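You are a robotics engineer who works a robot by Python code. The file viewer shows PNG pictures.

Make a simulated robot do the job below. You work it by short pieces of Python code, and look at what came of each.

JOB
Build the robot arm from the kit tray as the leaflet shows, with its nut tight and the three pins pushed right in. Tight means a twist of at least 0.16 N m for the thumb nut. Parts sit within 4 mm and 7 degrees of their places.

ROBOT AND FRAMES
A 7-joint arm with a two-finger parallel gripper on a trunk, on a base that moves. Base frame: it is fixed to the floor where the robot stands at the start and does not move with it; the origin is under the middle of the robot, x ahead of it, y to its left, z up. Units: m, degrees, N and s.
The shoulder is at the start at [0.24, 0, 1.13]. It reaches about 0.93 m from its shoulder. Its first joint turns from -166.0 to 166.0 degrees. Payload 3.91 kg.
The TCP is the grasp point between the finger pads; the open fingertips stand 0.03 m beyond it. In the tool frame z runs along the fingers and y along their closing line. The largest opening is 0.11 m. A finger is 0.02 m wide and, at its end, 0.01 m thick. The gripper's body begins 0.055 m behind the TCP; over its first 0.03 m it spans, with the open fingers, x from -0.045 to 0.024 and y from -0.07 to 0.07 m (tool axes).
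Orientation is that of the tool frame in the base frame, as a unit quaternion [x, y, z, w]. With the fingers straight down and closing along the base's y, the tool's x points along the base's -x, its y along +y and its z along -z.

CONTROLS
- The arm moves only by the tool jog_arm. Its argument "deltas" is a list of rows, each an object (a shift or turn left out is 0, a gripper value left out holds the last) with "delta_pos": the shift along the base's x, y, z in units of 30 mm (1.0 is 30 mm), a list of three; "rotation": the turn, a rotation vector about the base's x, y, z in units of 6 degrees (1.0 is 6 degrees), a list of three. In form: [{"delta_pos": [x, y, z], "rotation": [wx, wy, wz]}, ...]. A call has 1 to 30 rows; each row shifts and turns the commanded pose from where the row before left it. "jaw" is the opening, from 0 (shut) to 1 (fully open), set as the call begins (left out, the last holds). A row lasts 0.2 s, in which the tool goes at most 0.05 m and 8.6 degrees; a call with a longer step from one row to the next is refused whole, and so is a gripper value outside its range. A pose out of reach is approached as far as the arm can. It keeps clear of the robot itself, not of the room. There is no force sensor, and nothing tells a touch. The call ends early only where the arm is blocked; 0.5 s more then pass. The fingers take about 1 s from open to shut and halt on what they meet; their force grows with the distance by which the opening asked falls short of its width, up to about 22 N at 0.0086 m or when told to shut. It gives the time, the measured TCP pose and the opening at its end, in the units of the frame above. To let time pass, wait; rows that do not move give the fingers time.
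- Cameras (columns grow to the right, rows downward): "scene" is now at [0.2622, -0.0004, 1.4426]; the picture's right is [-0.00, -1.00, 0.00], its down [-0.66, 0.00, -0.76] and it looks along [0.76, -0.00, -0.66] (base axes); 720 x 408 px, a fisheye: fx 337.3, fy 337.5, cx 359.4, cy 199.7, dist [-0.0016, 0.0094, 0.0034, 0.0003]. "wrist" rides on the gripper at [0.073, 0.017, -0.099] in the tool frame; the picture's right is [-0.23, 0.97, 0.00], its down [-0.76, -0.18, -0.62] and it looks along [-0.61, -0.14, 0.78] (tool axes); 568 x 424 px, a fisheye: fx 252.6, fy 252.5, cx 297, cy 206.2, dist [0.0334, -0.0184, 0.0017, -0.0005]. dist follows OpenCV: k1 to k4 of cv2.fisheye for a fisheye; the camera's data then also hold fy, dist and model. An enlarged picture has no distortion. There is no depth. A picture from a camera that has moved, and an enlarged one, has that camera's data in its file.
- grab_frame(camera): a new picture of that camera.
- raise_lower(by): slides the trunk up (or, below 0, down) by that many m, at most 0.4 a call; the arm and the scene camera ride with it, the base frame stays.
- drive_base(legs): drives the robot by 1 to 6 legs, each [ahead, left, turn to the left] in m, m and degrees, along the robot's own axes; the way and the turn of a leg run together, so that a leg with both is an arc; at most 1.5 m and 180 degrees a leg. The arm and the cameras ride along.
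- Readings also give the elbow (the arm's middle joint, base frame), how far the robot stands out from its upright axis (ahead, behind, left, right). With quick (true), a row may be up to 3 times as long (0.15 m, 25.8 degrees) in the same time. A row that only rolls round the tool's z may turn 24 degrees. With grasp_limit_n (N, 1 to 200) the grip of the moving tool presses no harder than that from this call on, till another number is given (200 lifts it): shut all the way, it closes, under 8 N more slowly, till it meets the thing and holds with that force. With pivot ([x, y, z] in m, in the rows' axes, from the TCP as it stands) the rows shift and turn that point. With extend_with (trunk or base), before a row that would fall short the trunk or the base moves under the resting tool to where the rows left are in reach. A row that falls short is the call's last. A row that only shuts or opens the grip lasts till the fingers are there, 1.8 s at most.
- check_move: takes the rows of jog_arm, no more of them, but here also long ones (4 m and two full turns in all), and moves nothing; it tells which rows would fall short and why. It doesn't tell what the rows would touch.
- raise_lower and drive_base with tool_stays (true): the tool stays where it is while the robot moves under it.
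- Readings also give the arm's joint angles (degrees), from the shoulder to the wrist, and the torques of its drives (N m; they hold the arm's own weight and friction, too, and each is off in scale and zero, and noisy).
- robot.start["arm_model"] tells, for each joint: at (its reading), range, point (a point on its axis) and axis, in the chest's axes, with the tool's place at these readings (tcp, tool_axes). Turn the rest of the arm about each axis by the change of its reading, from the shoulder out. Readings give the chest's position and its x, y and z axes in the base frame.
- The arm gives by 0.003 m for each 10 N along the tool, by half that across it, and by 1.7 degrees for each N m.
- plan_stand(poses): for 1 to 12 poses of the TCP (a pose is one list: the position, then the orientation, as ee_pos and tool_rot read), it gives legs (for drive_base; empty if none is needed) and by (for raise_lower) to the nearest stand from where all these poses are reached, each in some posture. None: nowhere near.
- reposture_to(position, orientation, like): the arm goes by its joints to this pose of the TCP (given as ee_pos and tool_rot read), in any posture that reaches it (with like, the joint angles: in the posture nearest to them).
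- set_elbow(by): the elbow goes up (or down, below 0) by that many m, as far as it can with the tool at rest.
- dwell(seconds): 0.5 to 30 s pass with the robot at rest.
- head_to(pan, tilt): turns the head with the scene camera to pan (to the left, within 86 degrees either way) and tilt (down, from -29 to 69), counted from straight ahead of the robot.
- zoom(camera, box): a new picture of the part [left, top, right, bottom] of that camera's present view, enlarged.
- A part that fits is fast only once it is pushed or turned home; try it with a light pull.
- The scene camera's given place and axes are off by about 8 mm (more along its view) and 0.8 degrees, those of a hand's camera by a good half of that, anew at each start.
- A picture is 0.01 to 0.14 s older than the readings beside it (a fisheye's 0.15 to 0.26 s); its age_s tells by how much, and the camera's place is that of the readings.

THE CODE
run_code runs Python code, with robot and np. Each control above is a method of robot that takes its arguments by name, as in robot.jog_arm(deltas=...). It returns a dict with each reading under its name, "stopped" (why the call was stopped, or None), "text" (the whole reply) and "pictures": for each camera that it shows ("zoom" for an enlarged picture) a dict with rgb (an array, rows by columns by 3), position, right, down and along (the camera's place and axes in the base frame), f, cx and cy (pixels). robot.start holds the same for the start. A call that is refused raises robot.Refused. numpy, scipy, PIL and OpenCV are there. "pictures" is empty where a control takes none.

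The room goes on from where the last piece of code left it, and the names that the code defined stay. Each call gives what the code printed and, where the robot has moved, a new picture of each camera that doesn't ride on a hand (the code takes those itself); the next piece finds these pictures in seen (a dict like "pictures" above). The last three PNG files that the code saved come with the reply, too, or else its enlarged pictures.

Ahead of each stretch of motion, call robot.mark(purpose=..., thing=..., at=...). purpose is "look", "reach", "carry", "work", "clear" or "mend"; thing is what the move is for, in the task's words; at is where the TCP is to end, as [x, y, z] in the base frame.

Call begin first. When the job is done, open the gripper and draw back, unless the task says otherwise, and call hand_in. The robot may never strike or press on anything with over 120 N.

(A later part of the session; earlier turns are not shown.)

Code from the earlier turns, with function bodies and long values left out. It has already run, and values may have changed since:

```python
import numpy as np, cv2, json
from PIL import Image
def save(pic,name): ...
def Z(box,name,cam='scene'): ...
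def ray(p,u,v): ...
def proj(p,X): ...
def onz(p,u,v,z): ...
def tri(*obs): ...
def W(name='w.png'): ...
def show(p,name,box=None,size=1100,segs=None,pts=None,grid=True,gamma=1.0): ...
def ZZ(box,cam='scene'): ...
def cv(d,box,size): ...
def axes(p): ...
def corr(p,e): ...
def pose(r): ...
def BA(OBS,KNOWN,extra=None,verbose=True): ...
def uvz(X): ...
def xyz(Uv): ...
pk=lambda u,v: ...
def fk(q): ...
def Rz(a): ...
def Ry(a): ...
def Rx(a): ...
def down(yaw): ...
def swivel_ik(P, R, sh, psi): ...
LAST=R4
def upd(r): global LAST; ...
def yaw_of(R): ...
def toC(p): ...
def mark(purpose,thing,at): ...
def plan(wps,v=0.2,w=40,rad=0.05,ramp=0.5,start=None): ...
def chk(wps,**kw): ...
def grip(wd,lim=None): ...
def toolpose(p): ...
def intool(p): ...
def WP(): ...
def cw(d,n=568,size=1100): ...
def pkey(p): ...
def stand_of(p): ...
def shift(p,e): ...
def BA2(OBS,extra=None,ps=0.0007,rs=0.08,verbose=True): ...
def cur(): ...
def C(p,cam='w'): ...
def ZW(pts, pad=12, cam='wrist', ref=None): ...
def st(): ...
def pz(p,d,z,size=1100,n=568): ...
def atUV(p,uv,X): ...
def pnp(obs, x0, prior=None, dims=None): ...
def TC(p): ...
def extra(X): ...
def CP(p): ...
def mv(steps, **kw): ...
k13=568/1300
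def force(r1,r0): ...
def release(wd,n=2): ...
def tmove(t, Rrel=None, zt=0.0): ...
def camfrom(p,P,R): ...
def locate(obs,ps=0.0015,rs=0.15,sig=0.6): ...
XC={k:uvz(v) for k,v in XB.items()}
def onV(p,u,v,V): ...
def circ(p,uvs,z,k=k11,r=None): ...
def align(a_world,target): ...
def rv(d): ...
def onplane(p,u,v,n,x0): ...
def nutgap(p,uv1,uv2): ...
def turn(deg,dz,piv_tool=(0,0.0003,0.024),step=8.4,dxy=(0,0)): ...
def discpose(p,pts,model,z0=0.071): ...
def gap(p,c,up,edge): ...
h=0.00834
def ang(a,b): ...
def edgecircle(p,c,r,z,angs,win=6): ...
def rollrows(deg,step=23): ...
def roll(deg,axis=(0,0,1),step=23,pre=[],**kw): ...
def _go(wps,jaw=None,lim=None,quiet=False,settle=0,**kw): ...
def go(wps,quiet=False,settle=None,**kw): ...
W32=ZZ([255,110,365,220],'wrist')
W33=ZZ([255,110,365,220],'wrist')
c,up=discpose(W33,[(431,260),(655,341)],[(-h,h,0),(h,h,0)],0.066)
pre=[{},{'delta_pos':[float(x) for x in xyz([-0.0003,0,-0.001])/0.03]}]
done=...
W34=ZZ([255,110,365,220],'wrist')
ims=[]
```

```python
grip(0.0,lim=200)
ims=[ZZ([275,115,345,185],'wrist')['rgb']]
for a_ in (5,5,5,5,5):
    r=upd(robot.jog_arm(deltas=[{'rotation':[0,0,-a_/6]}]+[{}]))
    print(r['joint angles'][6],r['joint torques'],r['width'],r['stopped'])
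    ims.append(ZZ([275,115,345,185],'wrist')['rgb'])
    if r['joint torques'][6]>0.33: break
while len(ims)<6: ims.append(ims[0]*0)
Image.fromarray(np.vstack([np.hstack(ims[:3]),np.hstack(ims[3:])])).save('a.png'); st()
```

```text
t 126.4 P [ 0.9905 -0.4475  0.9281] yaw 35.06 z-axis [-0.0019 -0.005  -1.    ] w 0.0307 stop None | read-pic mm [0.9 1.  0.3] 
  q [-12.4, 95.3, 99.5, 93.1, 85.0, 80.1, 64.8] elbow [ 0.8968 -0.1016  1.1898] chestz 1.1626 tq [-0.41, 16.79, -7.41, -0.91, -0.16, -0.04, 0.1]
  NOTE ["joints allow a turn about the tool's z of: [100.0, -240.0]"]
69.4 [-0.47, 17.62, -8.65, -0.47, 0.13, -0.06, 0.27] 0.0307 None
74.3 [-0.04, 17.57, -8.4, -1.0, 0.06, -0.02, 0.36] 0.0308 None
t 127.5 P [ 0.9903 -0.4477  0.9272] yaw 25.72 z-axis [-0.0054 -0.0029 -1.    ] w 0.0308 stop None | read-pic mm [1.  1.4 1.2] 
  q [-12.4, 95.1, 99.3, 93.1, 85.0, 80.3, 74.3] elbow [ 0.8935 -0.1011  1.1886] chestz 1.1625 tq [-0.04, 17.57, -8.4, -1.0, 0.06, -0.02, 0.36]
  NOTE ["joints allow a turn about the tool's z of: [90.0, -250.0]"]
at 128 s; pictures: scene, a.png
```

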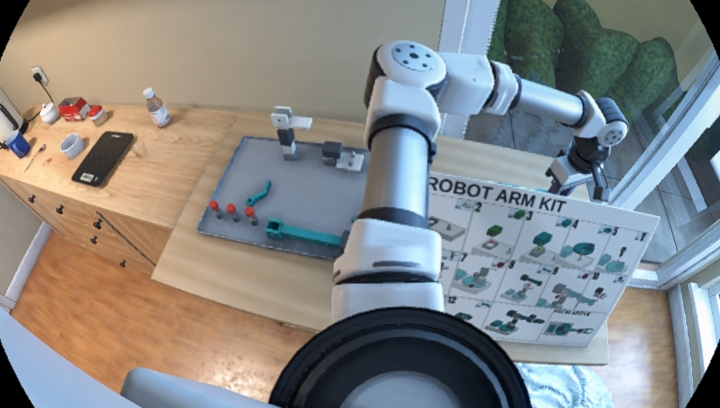

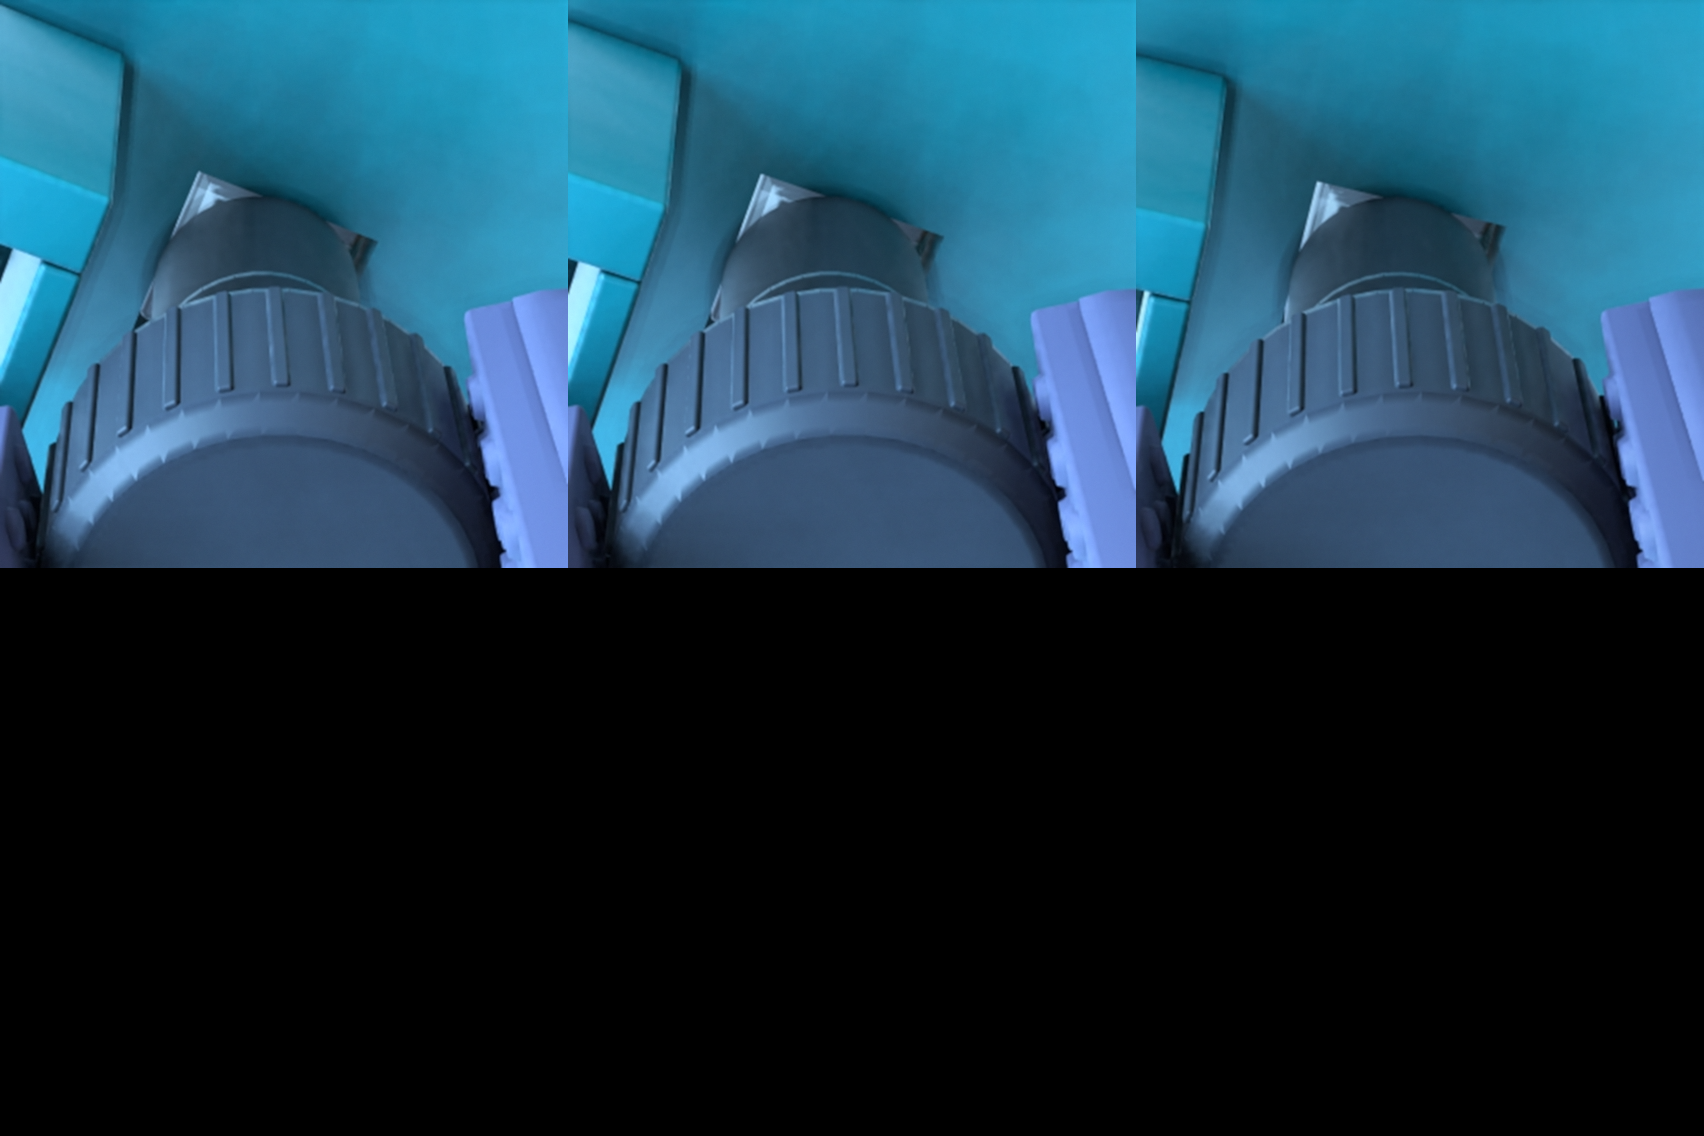

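```python
mark('work','base plate',[1.034,-0.430,0.928])
Wa=WP(); T_=LAST
mv([([0.003,0.0012,0],None)],v=0.015); print(force(LAST,T_))
Wa2=WP(); Image.fromarray(np.hstack([Wa['rgb'],Wa2['rgb']])).resize((1704,636)).save('a.png')
Image.fromarray(np.clip(128+2*(Wa2['rgb'].astype(int)-Wa['rgb']),0,255).astype(np.uint8)).resize((1136,848)).save('b.png')
```

```text
t 128.8 P [ 0.9911 -0.4474  0.9286] yaw 25.32 z-axis [-0.0107 -0.005  -0.9999] w 0.0308 stop None | read-pic mm [ 0.4  1.1 -0.2] 
  q [-12.4, 94.9, 99.2, 92.8, 84.8, 80.4, 74.9] elbow [ 0.8979 -0.1018  1.1908] chestz 1.1643 tq [-2.33, 18.59, -7.92, -3.34, 1.54, -0.3, 0.24]
  NOTE ["joints allow a turn about the tool's z of: [90.0, -250.0]"]
  rows 3 err mm [-2.2 -0.9  1.5] deg [-0.12  0.3  -0.4 ]
[-6.05 -0.53  1.71  0.11  0.28 -0.12]
at 129 s; pictures: scene, a.png, b.png
```

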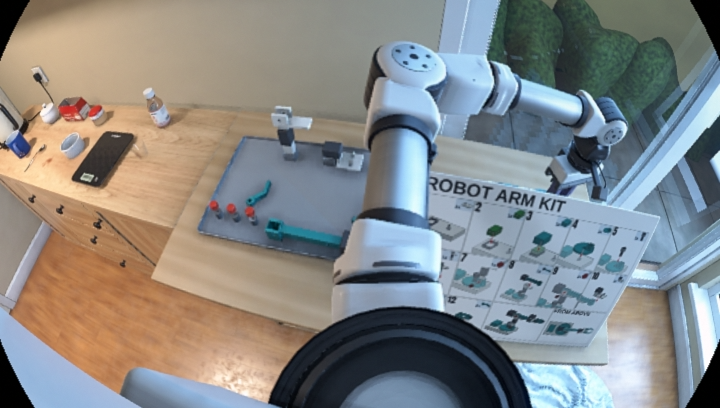

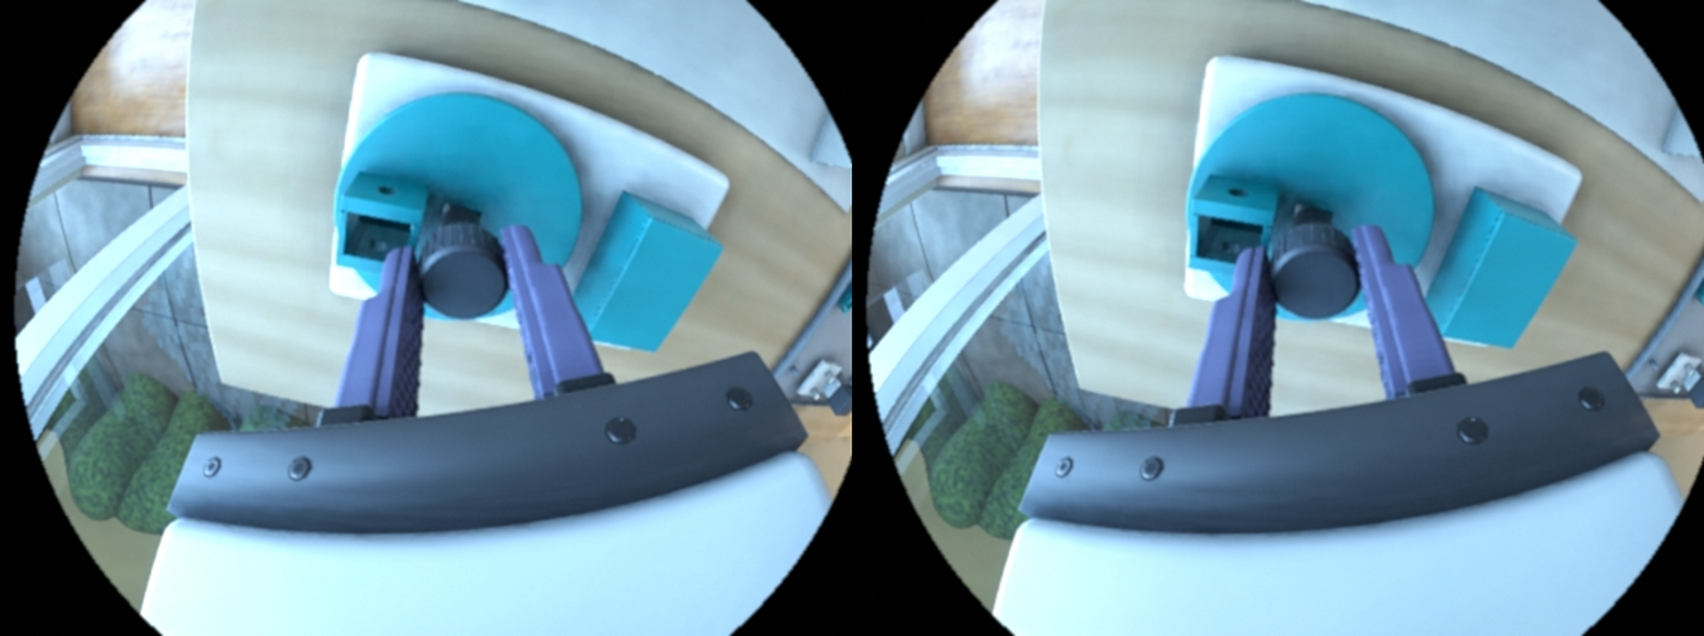

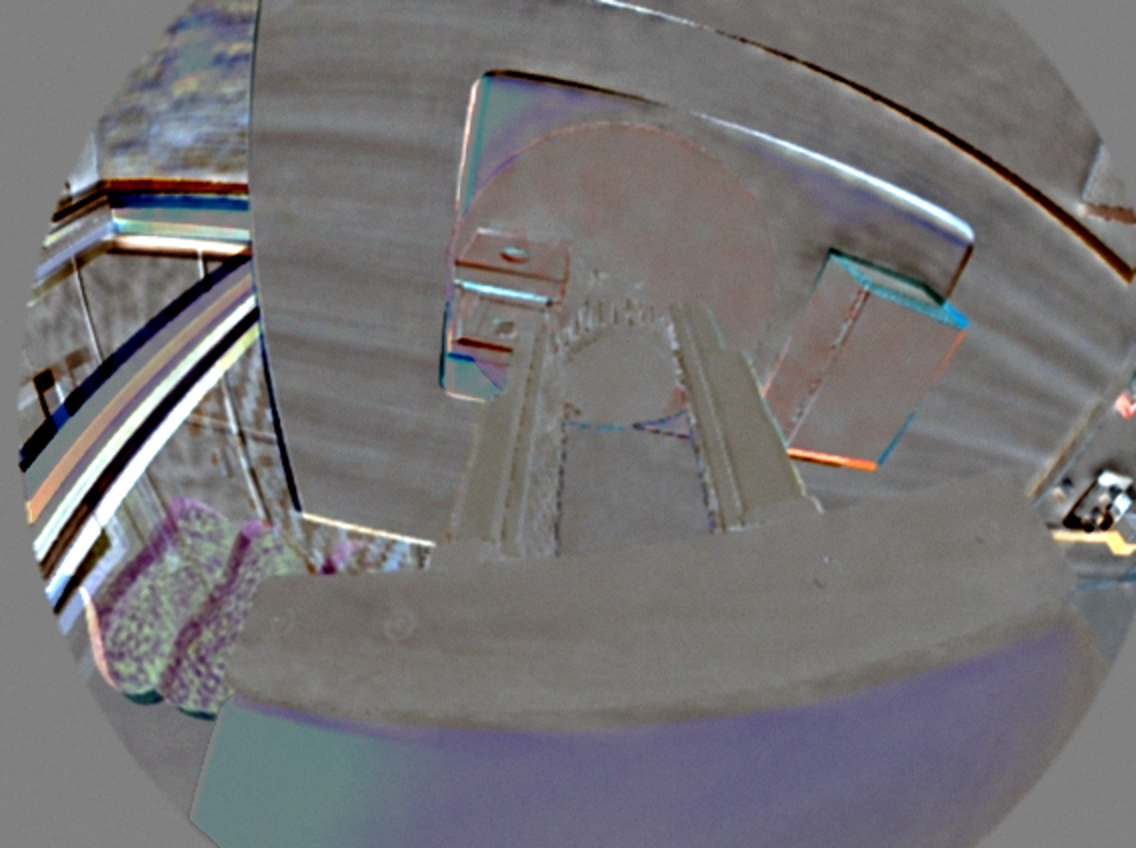

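```python
mv([([0.005,0.002,0],None)],v=0.015); print(force(LAST,T_))
Wa3=WP()
Image.fromarray(np.hstack([Wa2['rgb'],Wa3['rgb']])).resize((1704,636)).save('a.png')
Image.fromarray(np.clip(128+2*(Wa3['rgb'].astype(int)-Wa2['rgb']),0,255).astype(np.uint8)).resize((1136,848)).save('b.png')
```

```text
t 130.3 P [ 0.9943 -0.4469  0.9285] yaw 25.08 z-axis [-0.0116 -0.0091 -0.9999] w 0.0308 stop None | read-pic mm [1.9 0.6 0.2] 
  q [-12.5, 94.9, 99.1, 92.1, 84.6, 80.4, 76.0] elbow [ 0.8954 -0.1011  1.1873] chestz 1.1642 tq [-5.07, 20.62, -7.72, -3.83, 1.49, 1.03, 0.08]
  NOTE ["joints allow a turn about the tool's z of: [90.0, -250.0]"]
  rows 4 err mm [-1.9 -1.5 -0.1] deg [-0.24  0.05 -0.24]
[-5.04 -6.93 -2.8   0.08  0.23 -0.28]
at 130 s; pictures: scene, a.png, b.png
```

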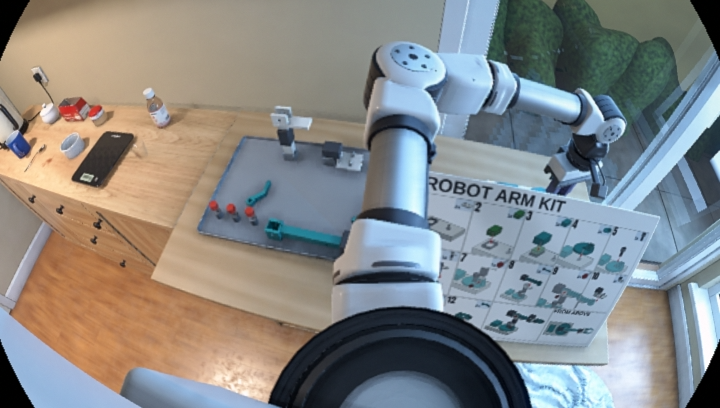

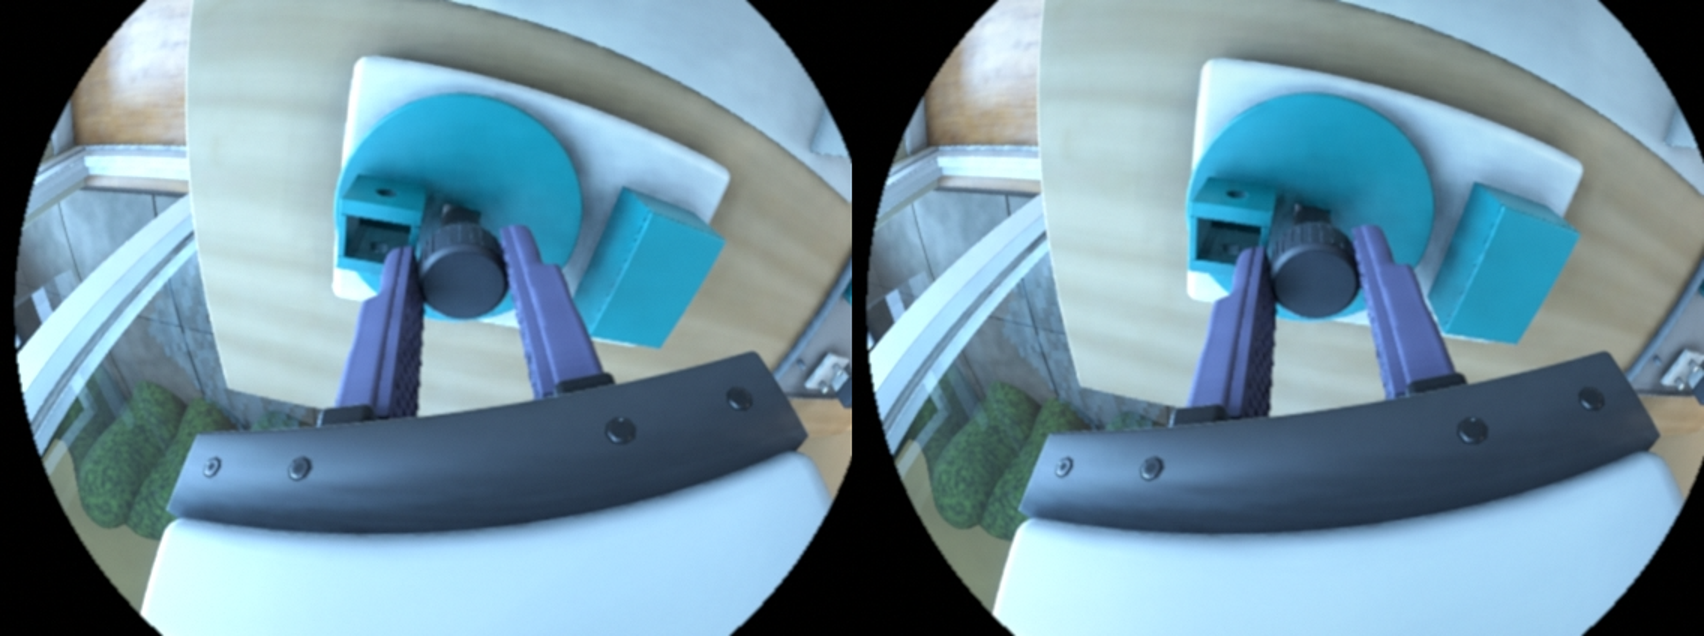

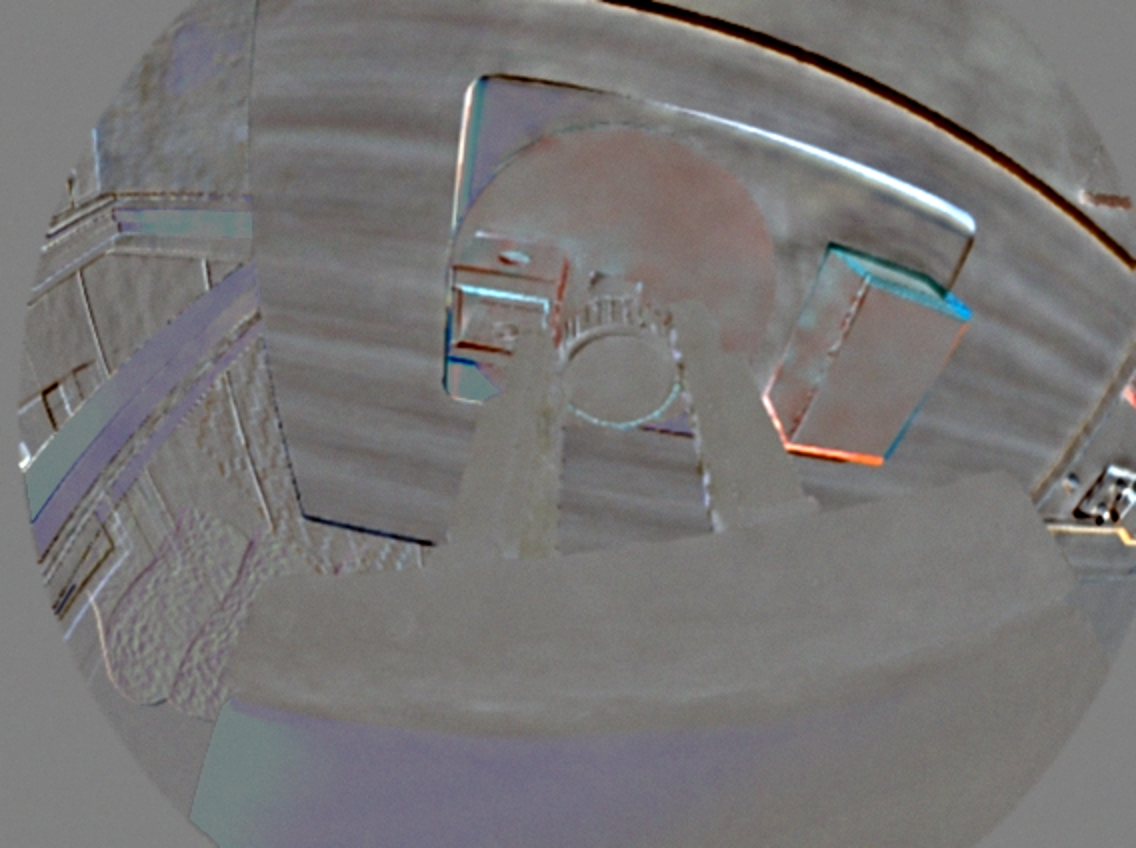

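```python
mark('work','base plate',[1.046,-0.441,0.928])
mv([([0.026,0.003,0],None)],v=0.04,settle=2); print(force(LAST,T_))
W35=ZZ([180,20,500,260],'wrist'); show(W35,'a.png',size=1300)
```

```text
t 132.0 P [ 1.0224 -0.4438  0.928 ] yaw 25.29 z-axis [-0.0124 -0.0067 -0.9999] w 0.0305 stop None | read-pic mm [1.5 2.2 0.5] 
  q [-11.5, 94.4, 99.2, 86.6, 84.2, 81.0, 80.4] elbow [ 0.8965 -0.1082  1.1841] chestz 1.1643 tq [-4.75, 21.46, -8.18, -3.65, 1.77, 0.36, 0.14]
  NOTE ["joints allow a turn about the tool's z of: [90.0, -270.0]"]
  rows 6 err mm [ 2.1  0.1 -0.5] deg [0.14 0.04 0.21]
[-5.05 -5.71 -3.13  0.29  0.55 -0.22]
at 132 s; pictures: scene, a.png
```

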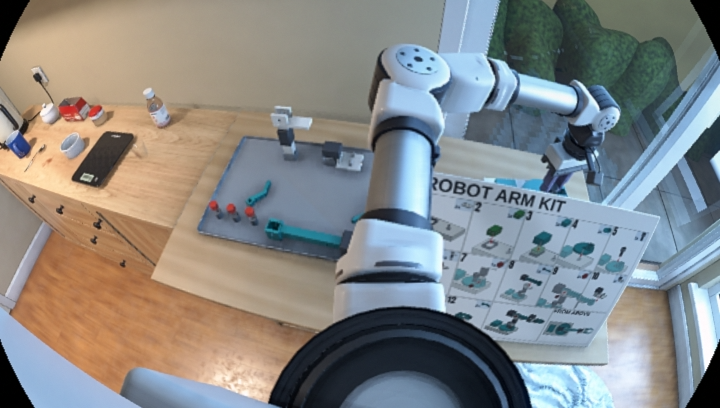

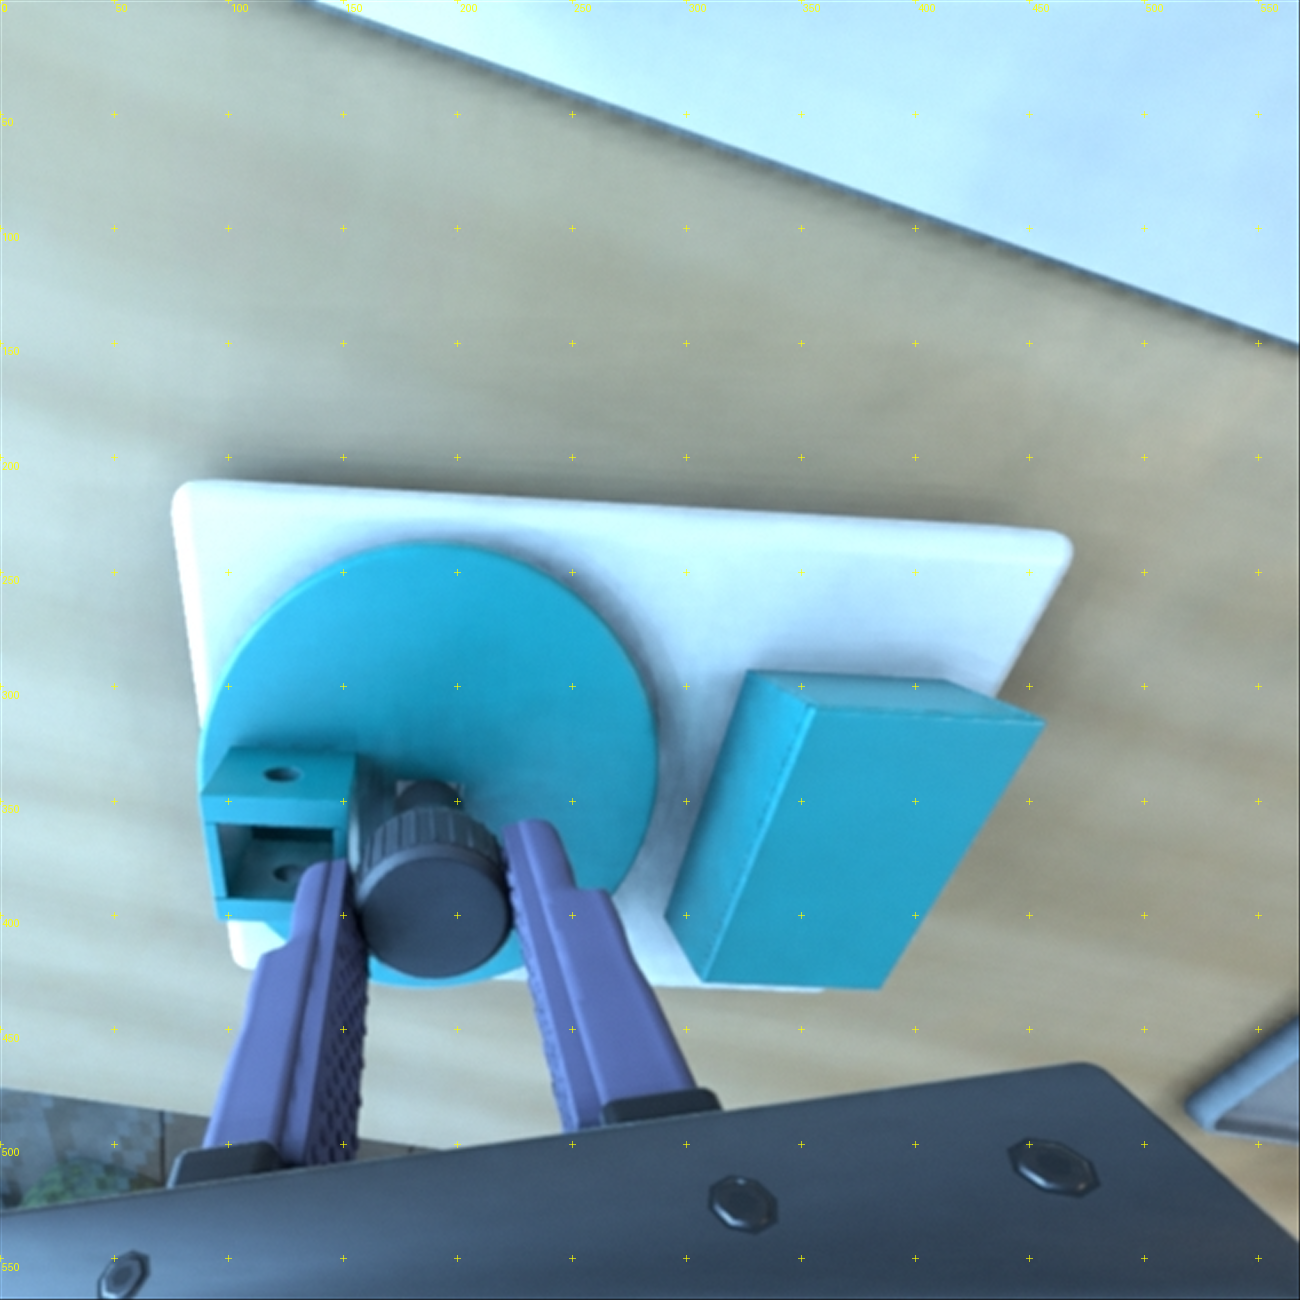

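```python
o=pz(C(W35),dict(a=(200,481),b=(1050,531),e=(172,520),f=(232,955)),0.845,1300); print('plate front',ang(o['a'],o['b'])-90)
o=pz(C(W35),dict(a=(818,707),b=(1045,721),c=(881,989),d=(702,982)),0.8815,1300); cc=np.mean(list(o.values()),0); print('cover',cc,ang(o['a'],o['d']),ang(o['b'],o['c']))
o=pz(C(W35),dict(a=(201,793),b=(218,920),c=(349,797)),0.892,1300); print('socket',ang(o['a'],o['b']),ang(o['a'],o['c'])-90)
o=pz(C(W35),dict(a=(320,0),b=(1300,345)),0.8206,1300); print('foot',ang(o['a'],o['b'])-90)
s_=edgecircle(C(W35),[1.022,-0.444],0.0575,0.8615,range(90,260,10))
```

```text
a [ 0.9672 -0.5071  0.845 ]
  b [ 0.9367 -0.3247  0.845 ]
  e [ 0.9755 -0.5129  0.845 ]
  f [ 1.0922 -0.4935  0.845 ]
plate front 9.505616171234621
  a [ 0.9754 -0.3756  0.8815]
  b [ 0.9681 -0.3295  0.8815]
  c [ 1.0368 -0.3171  0.8815]
  d [ 1.045  -0.3645  0.8815]
cover [ 1.0063 -0.3467  0.8815] 9.01486323904378 10.165516413562315
  a [ 1.0155 -0.4937  0.892 ]
  b [ 1.0458 -0.489   0.892 ]
  c [ 1.0099 -0.4643  0.892 ]
socket 8.781703099560442 10.85471191997344
  a [ 0.8941 -0.4941  0.8206]
  b [ 0.8939 -0.2793  0.8206]
foot 0.06467267559067125
 circle 0.8615 [ 1.0217 -0.4444  0.0569] 0.0014120845952842187
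at 132 s; pictures: none, as the robot has not moved
```

```python
mv([([0.0255,0.003,0],None)],v=0.04,quiet=True)
mv([([-0.004,-0.0025,0],None)],v=0.03,quiet=True)
mark('clear','thumb nut',[1.047,-0.441,1.0])
upd(robot.jog_arm(deltas=[{}]*3,jaw=0.048/0.11)); st()
W36=ZZ([180,20,500,260],'wrist'); show(W36,'a.png',size=1300)
W36b=ZZ([205,100,345,240],'wrist'); show(W36b,'b.png',size=1300)
```

```text
t 135.3 P [ 1.047  -0.4405  0.9282] yaw 25.01 z-axis [-0.0034 -0.0019 -1.    ] w 0.0476 stop None | read-pic mm [0.4 0.3 0.4] 
  q [-10.4, 94.1, 99.3, 81.6, 84.3, 81.3, 84.4] elbow [ 0.8993 -0.1147  1.1843] chestz 1.1642 tq [-0.51, 19.9, -8.33, -1.22, -0.05, -0.04, -0.01]
  NOTE ["joints allow a turn about the tool's z of: [80.0, -260.0]"]
at 135 s; pictures: scene, a.png, b.png
```

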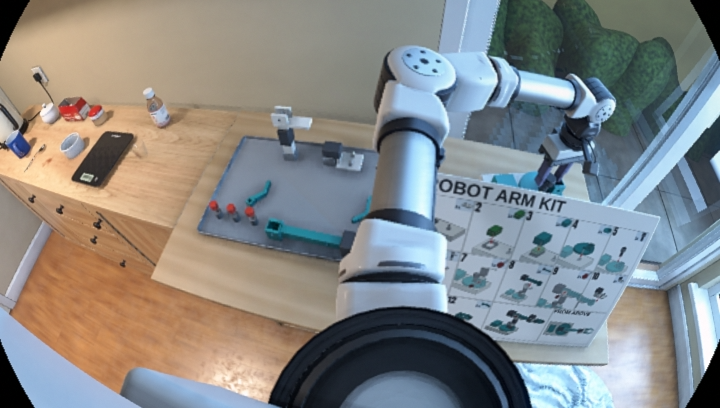

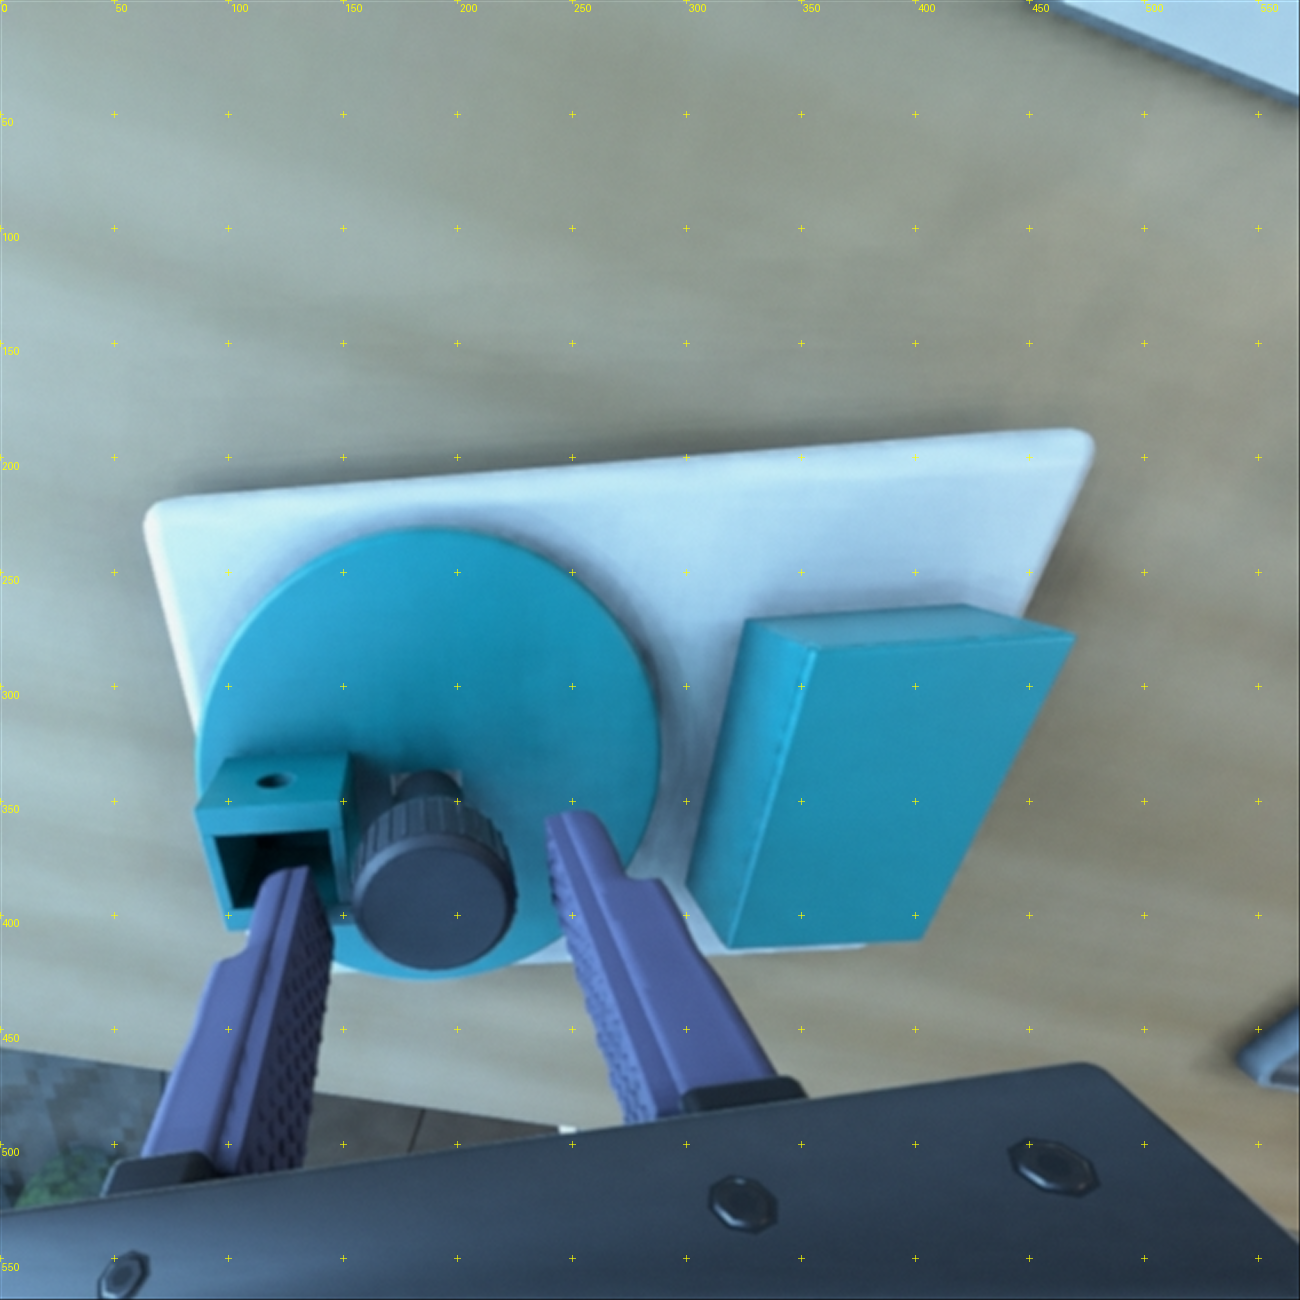

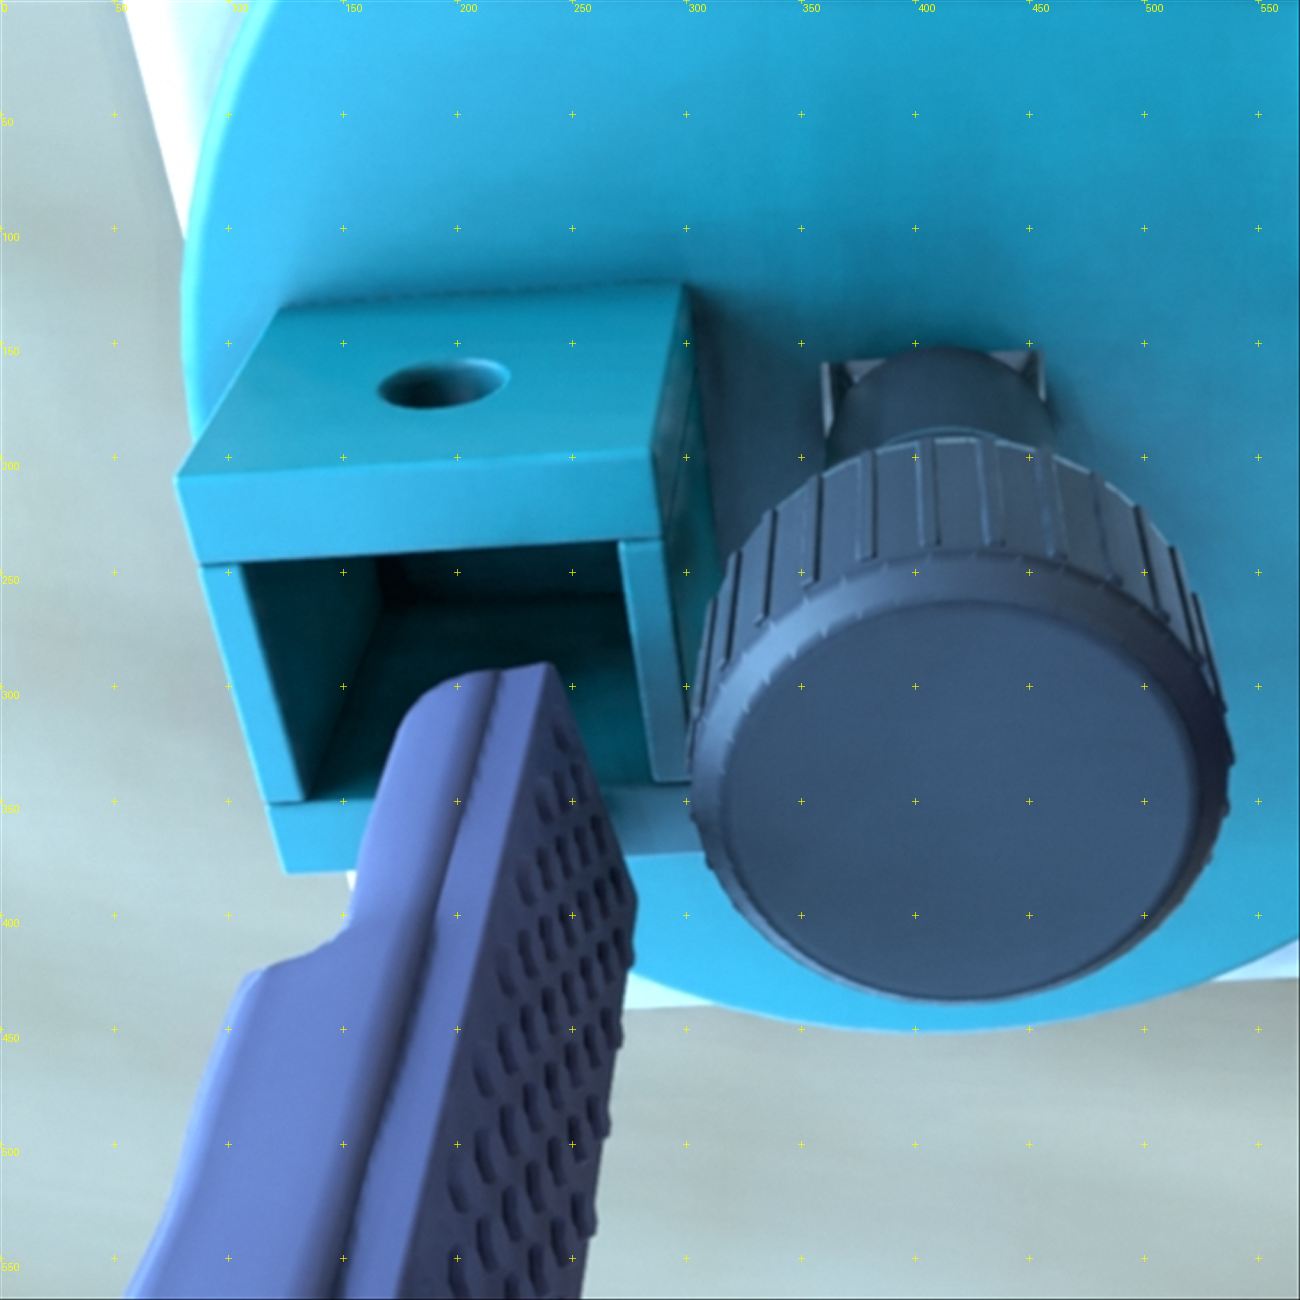

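```python
so,si,sj,sh_=0.0152,0.009,0.0122,0.0305
tS,RS=pnp([(C(W36b),[(-so,-so,0),(-so,so,0),(so,-so,0),(-so,-so,-sh_),(-so,so,-sh_),(-si,-sj,0),(-si,sj,0),(si,-sj,0),(si,sj,0)],np.array([(175,479),(651,448),(285,874),(281,307),(684,281),(241,564),(619,542),(303,799),(654,781)])*k13)],[1.056,-0.472,0.892,0,0,16],prior=[1,1,0.001,0.1,0.1,5])
for uv in [(443,383),(377,390),(510,375),(440,409),(447,358)]:
    X=onplane(C(W36b),uv[0]*k13,uv[1]*k13,RS[:,0],tS-RS[:,0]*so); print(RS.T@(X-tS))
o=pz(C(W36),dict(a=(175,497),b=(1070,428)),0.845,1300); print('plate front',ang(o['a'],o['b'])-90)
o=pz(C(W36),dict(a=(818,650),b=(1075,636),c=(921,939),d=(729,947)),0.8815,1300); cc=np.mean(list(o.values()),0); print('cover',cc,ang(o['a'],o['d']),ang(o['b'],o['c']))
c1=circ(C(W36b),[(726,815),(1192,780),(975,601),(950,993)],0.9115,k13)
print({k:XC[k] for k in XC if k[0]=='k' or k[:2] in('sh','co')})
```

```text
t [ 1.0548 -0.473   0.892 ] drot [-0.02 -0.06 -0.25] res [-0.8 -0.2 -0.2  0.7 -0.1  0.  -0.3 -0.9  0.9 -0.9  1.2  0.5 -1.1  0.6  1.4  0.  -0.8 -0.1] sd [0.19 0.07 0.35] [0.09 0.09 0.17]
[-0.0152 -0.0001 -0.0132]
[-0.0152 -0.0045 -0.0126]
[-0.0152  0.0044 -0.0138]
[-0.0152  0.0004 -0.0086]
[-0.0152 -0.0006 -0.0177]
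  a [ 0.9962 -0.5082  0.845 ]
  b [ 0.9469 -0.3304  0.845 ]
plate front 15.476390152976705
  a [ 0.9913 -0.3779  0.8815]
  b [ 0.9791 -0.3322  0.8815]
  c [ 1.0464 -0.3133  0.8815]
  d [ 1.0589 -0.3593  0.8815]
cover [ 1.0189 -0.3457  0.8815] 15.349309611333572 15.715327034634173
  circle z 0.9115 [ 1.0458 -0.4409  0.0138] res mm [ 0.03  0.03 -0.03 -0.03]
{'colh': array([1.036 , 0.1643, 0.9574]), 'shFR': array([1.0669, 0.101 , 0.9456]), 'shNRb': array([1.0373, 0.0997, 0.9387]), 'kFoL': array([1.0346, 0.1812, 0.9715]), 'kFiL': array([1.0404, 0.1813, 0.9714]), 'kBiL': array([1.059 , 0.1819, 0.9714]), 'kBoL': array([1.0649, 0.182 , 0.9718]), 'kFiR': array([1.0416, 0.1463, 0.9718]), 'kFoR': array([1.0358, 0.146 , 0.9718]), 'kBoR': array([1.0658, 0.1468, 0.9717]), 'kBiR': array([1.0599, 0.1466, 0.9715])}
at 135 s; pictures: none, as the robot has not moved
```

```python
SH=uvz(LAST['chest position'])+[0.1,0,0]; print(SH)
for P in ([1.0548,-0.473,1.07],[1.0548,-0.473,1.026],[1.05,0.164,0.99]):
  for psi in (15,30,45): print(P,psi,swivel_ik(np.array(P),down(285.7 if P[1]<0 else 271.8),SH,psi))
P0,R0=cur()
wps=[([P0[0],P0[1],1.03],None),([1.05,-0.1,1.04],down(150)),([1.05,0.164,1.04],down(271.8)),([1.05,0.164,0.99],None),([1.05,0.164,1.09],None),([1.0548,-0.473,1.09],down(285.7)),([1.0548,-0.473,1.026],None)]
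chk(wps,v=0.5,w=90,ramp=0.1)
```

```text
[ 0.5389 -0.143   1.1642]
[1.0548, -0.473, 1.07] 15 (array([  -4.,  107.,   96.,   72.,   72.,   90., -173.]), array([ 0.8854, -0.1537,  1.2665]))
[1.0548, -0.473, 1.07] 30 (array([  -2.,  116.,  109.,   72.,   60.,   82., -169.]), array([ 0.8689, -0.165 ,  1.3101]))
[1.0548, -0.473, 1.07] 45 (array([   2.,  124.,  123.,   72.,   46.,   74., -164.]), array([ 0.8474, -0.1859,  1.3476]))
[1.0548, -0.473, 1.026] 15 (array([  -4.,  104.,   98.,   74.,   74.,   86., -174.]), array([ 0.8908, -0.1512,  1.2463]))
[1.0548, -0.473, 1.026] 30 (array([  -2.,  113.,  111.,   74.,   62.,   78., -171.]), array([ 0.8765, -0.1644,  1.2916]))
[1.0548, -0.473, 1.026] 45 (array([   3.,  121.,  125.,   74.,   48.,   70., -165.]), array([ 0.8567, -0.1875,  1.3306]))
[1.05, 0.164, 0.99] 15 (array([ -70.,  102.,  100.,   80.,   77.,   83., -100.]), array([0.6907, 0.1779, 1.2323]))
[1.05, 0.164, 0.99] 30 (array([-68., 111., 112.,  80.,  64.,  74., -96.]), array([0.699 , 0.1592, 1.2814]))
[1.05, 0.164, 0.99] 45 (array([-62., 120., 126.,  80.,  51.,  66., -91.]), array([0.7138, 0.1303, 1.3236]))
23 rows: every row is in reach
at 135 s; pictures: scene
```

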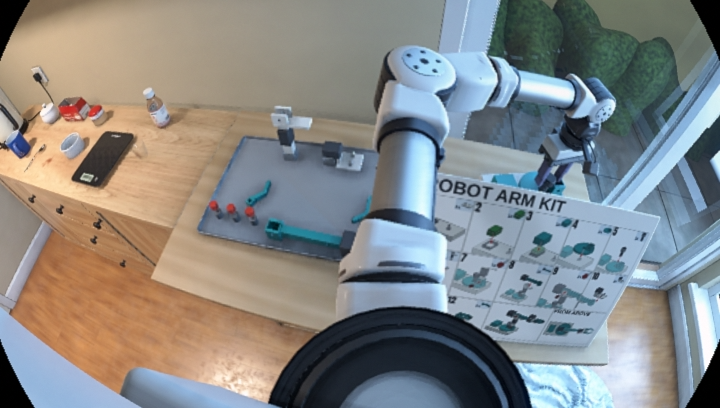

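```python
mark('reach','column',[1.0503,0.164,0.98])
P0,R0=cur()
go([([P0[0],P0[1],1.0],down(40)),([1.05,-0.15,1.04],down(155)),([1.0503,0.164,1.045],down(271.8)),([1.0503,0.164,1.02],None)],v=0.22,rad=[0.04,0.1,0.02])
W37=ZZ([250,70,390,230],'wrist'); show(C(W37),'a.png',size=1300,pts=[XC[k] for k in XC if k[0]=='k']); W37f=WP(); show(W37f,'b.png')
```

```text
t 143.0 P [1.0509 0.162  1.0191] yaw 271.61 z-axis [ 0.0009 -0.0016 -1.    ] w 0.0476 stop None | read-pic mm [-1.   3.4 -0.3] 
  q [-69.7, 108.2, 103.1, 79.0, 69.4, 81.2, -97.5] elbow [0.6932 0.1659 1.2666] chestz 1.161 tq [-0.56, 19.83, -7.79, -2.49, -0.02, -0.04, -0.02]
  NOTE ["joints allow a turn about the tool's z of: [270.0, -80.0]"]
  rows 33 err mm [ 0.6 -2.  -0.9] deg [-0.09 -0.05 -0.19]
at 143 s; pictures: scene, a.png, b.png
```

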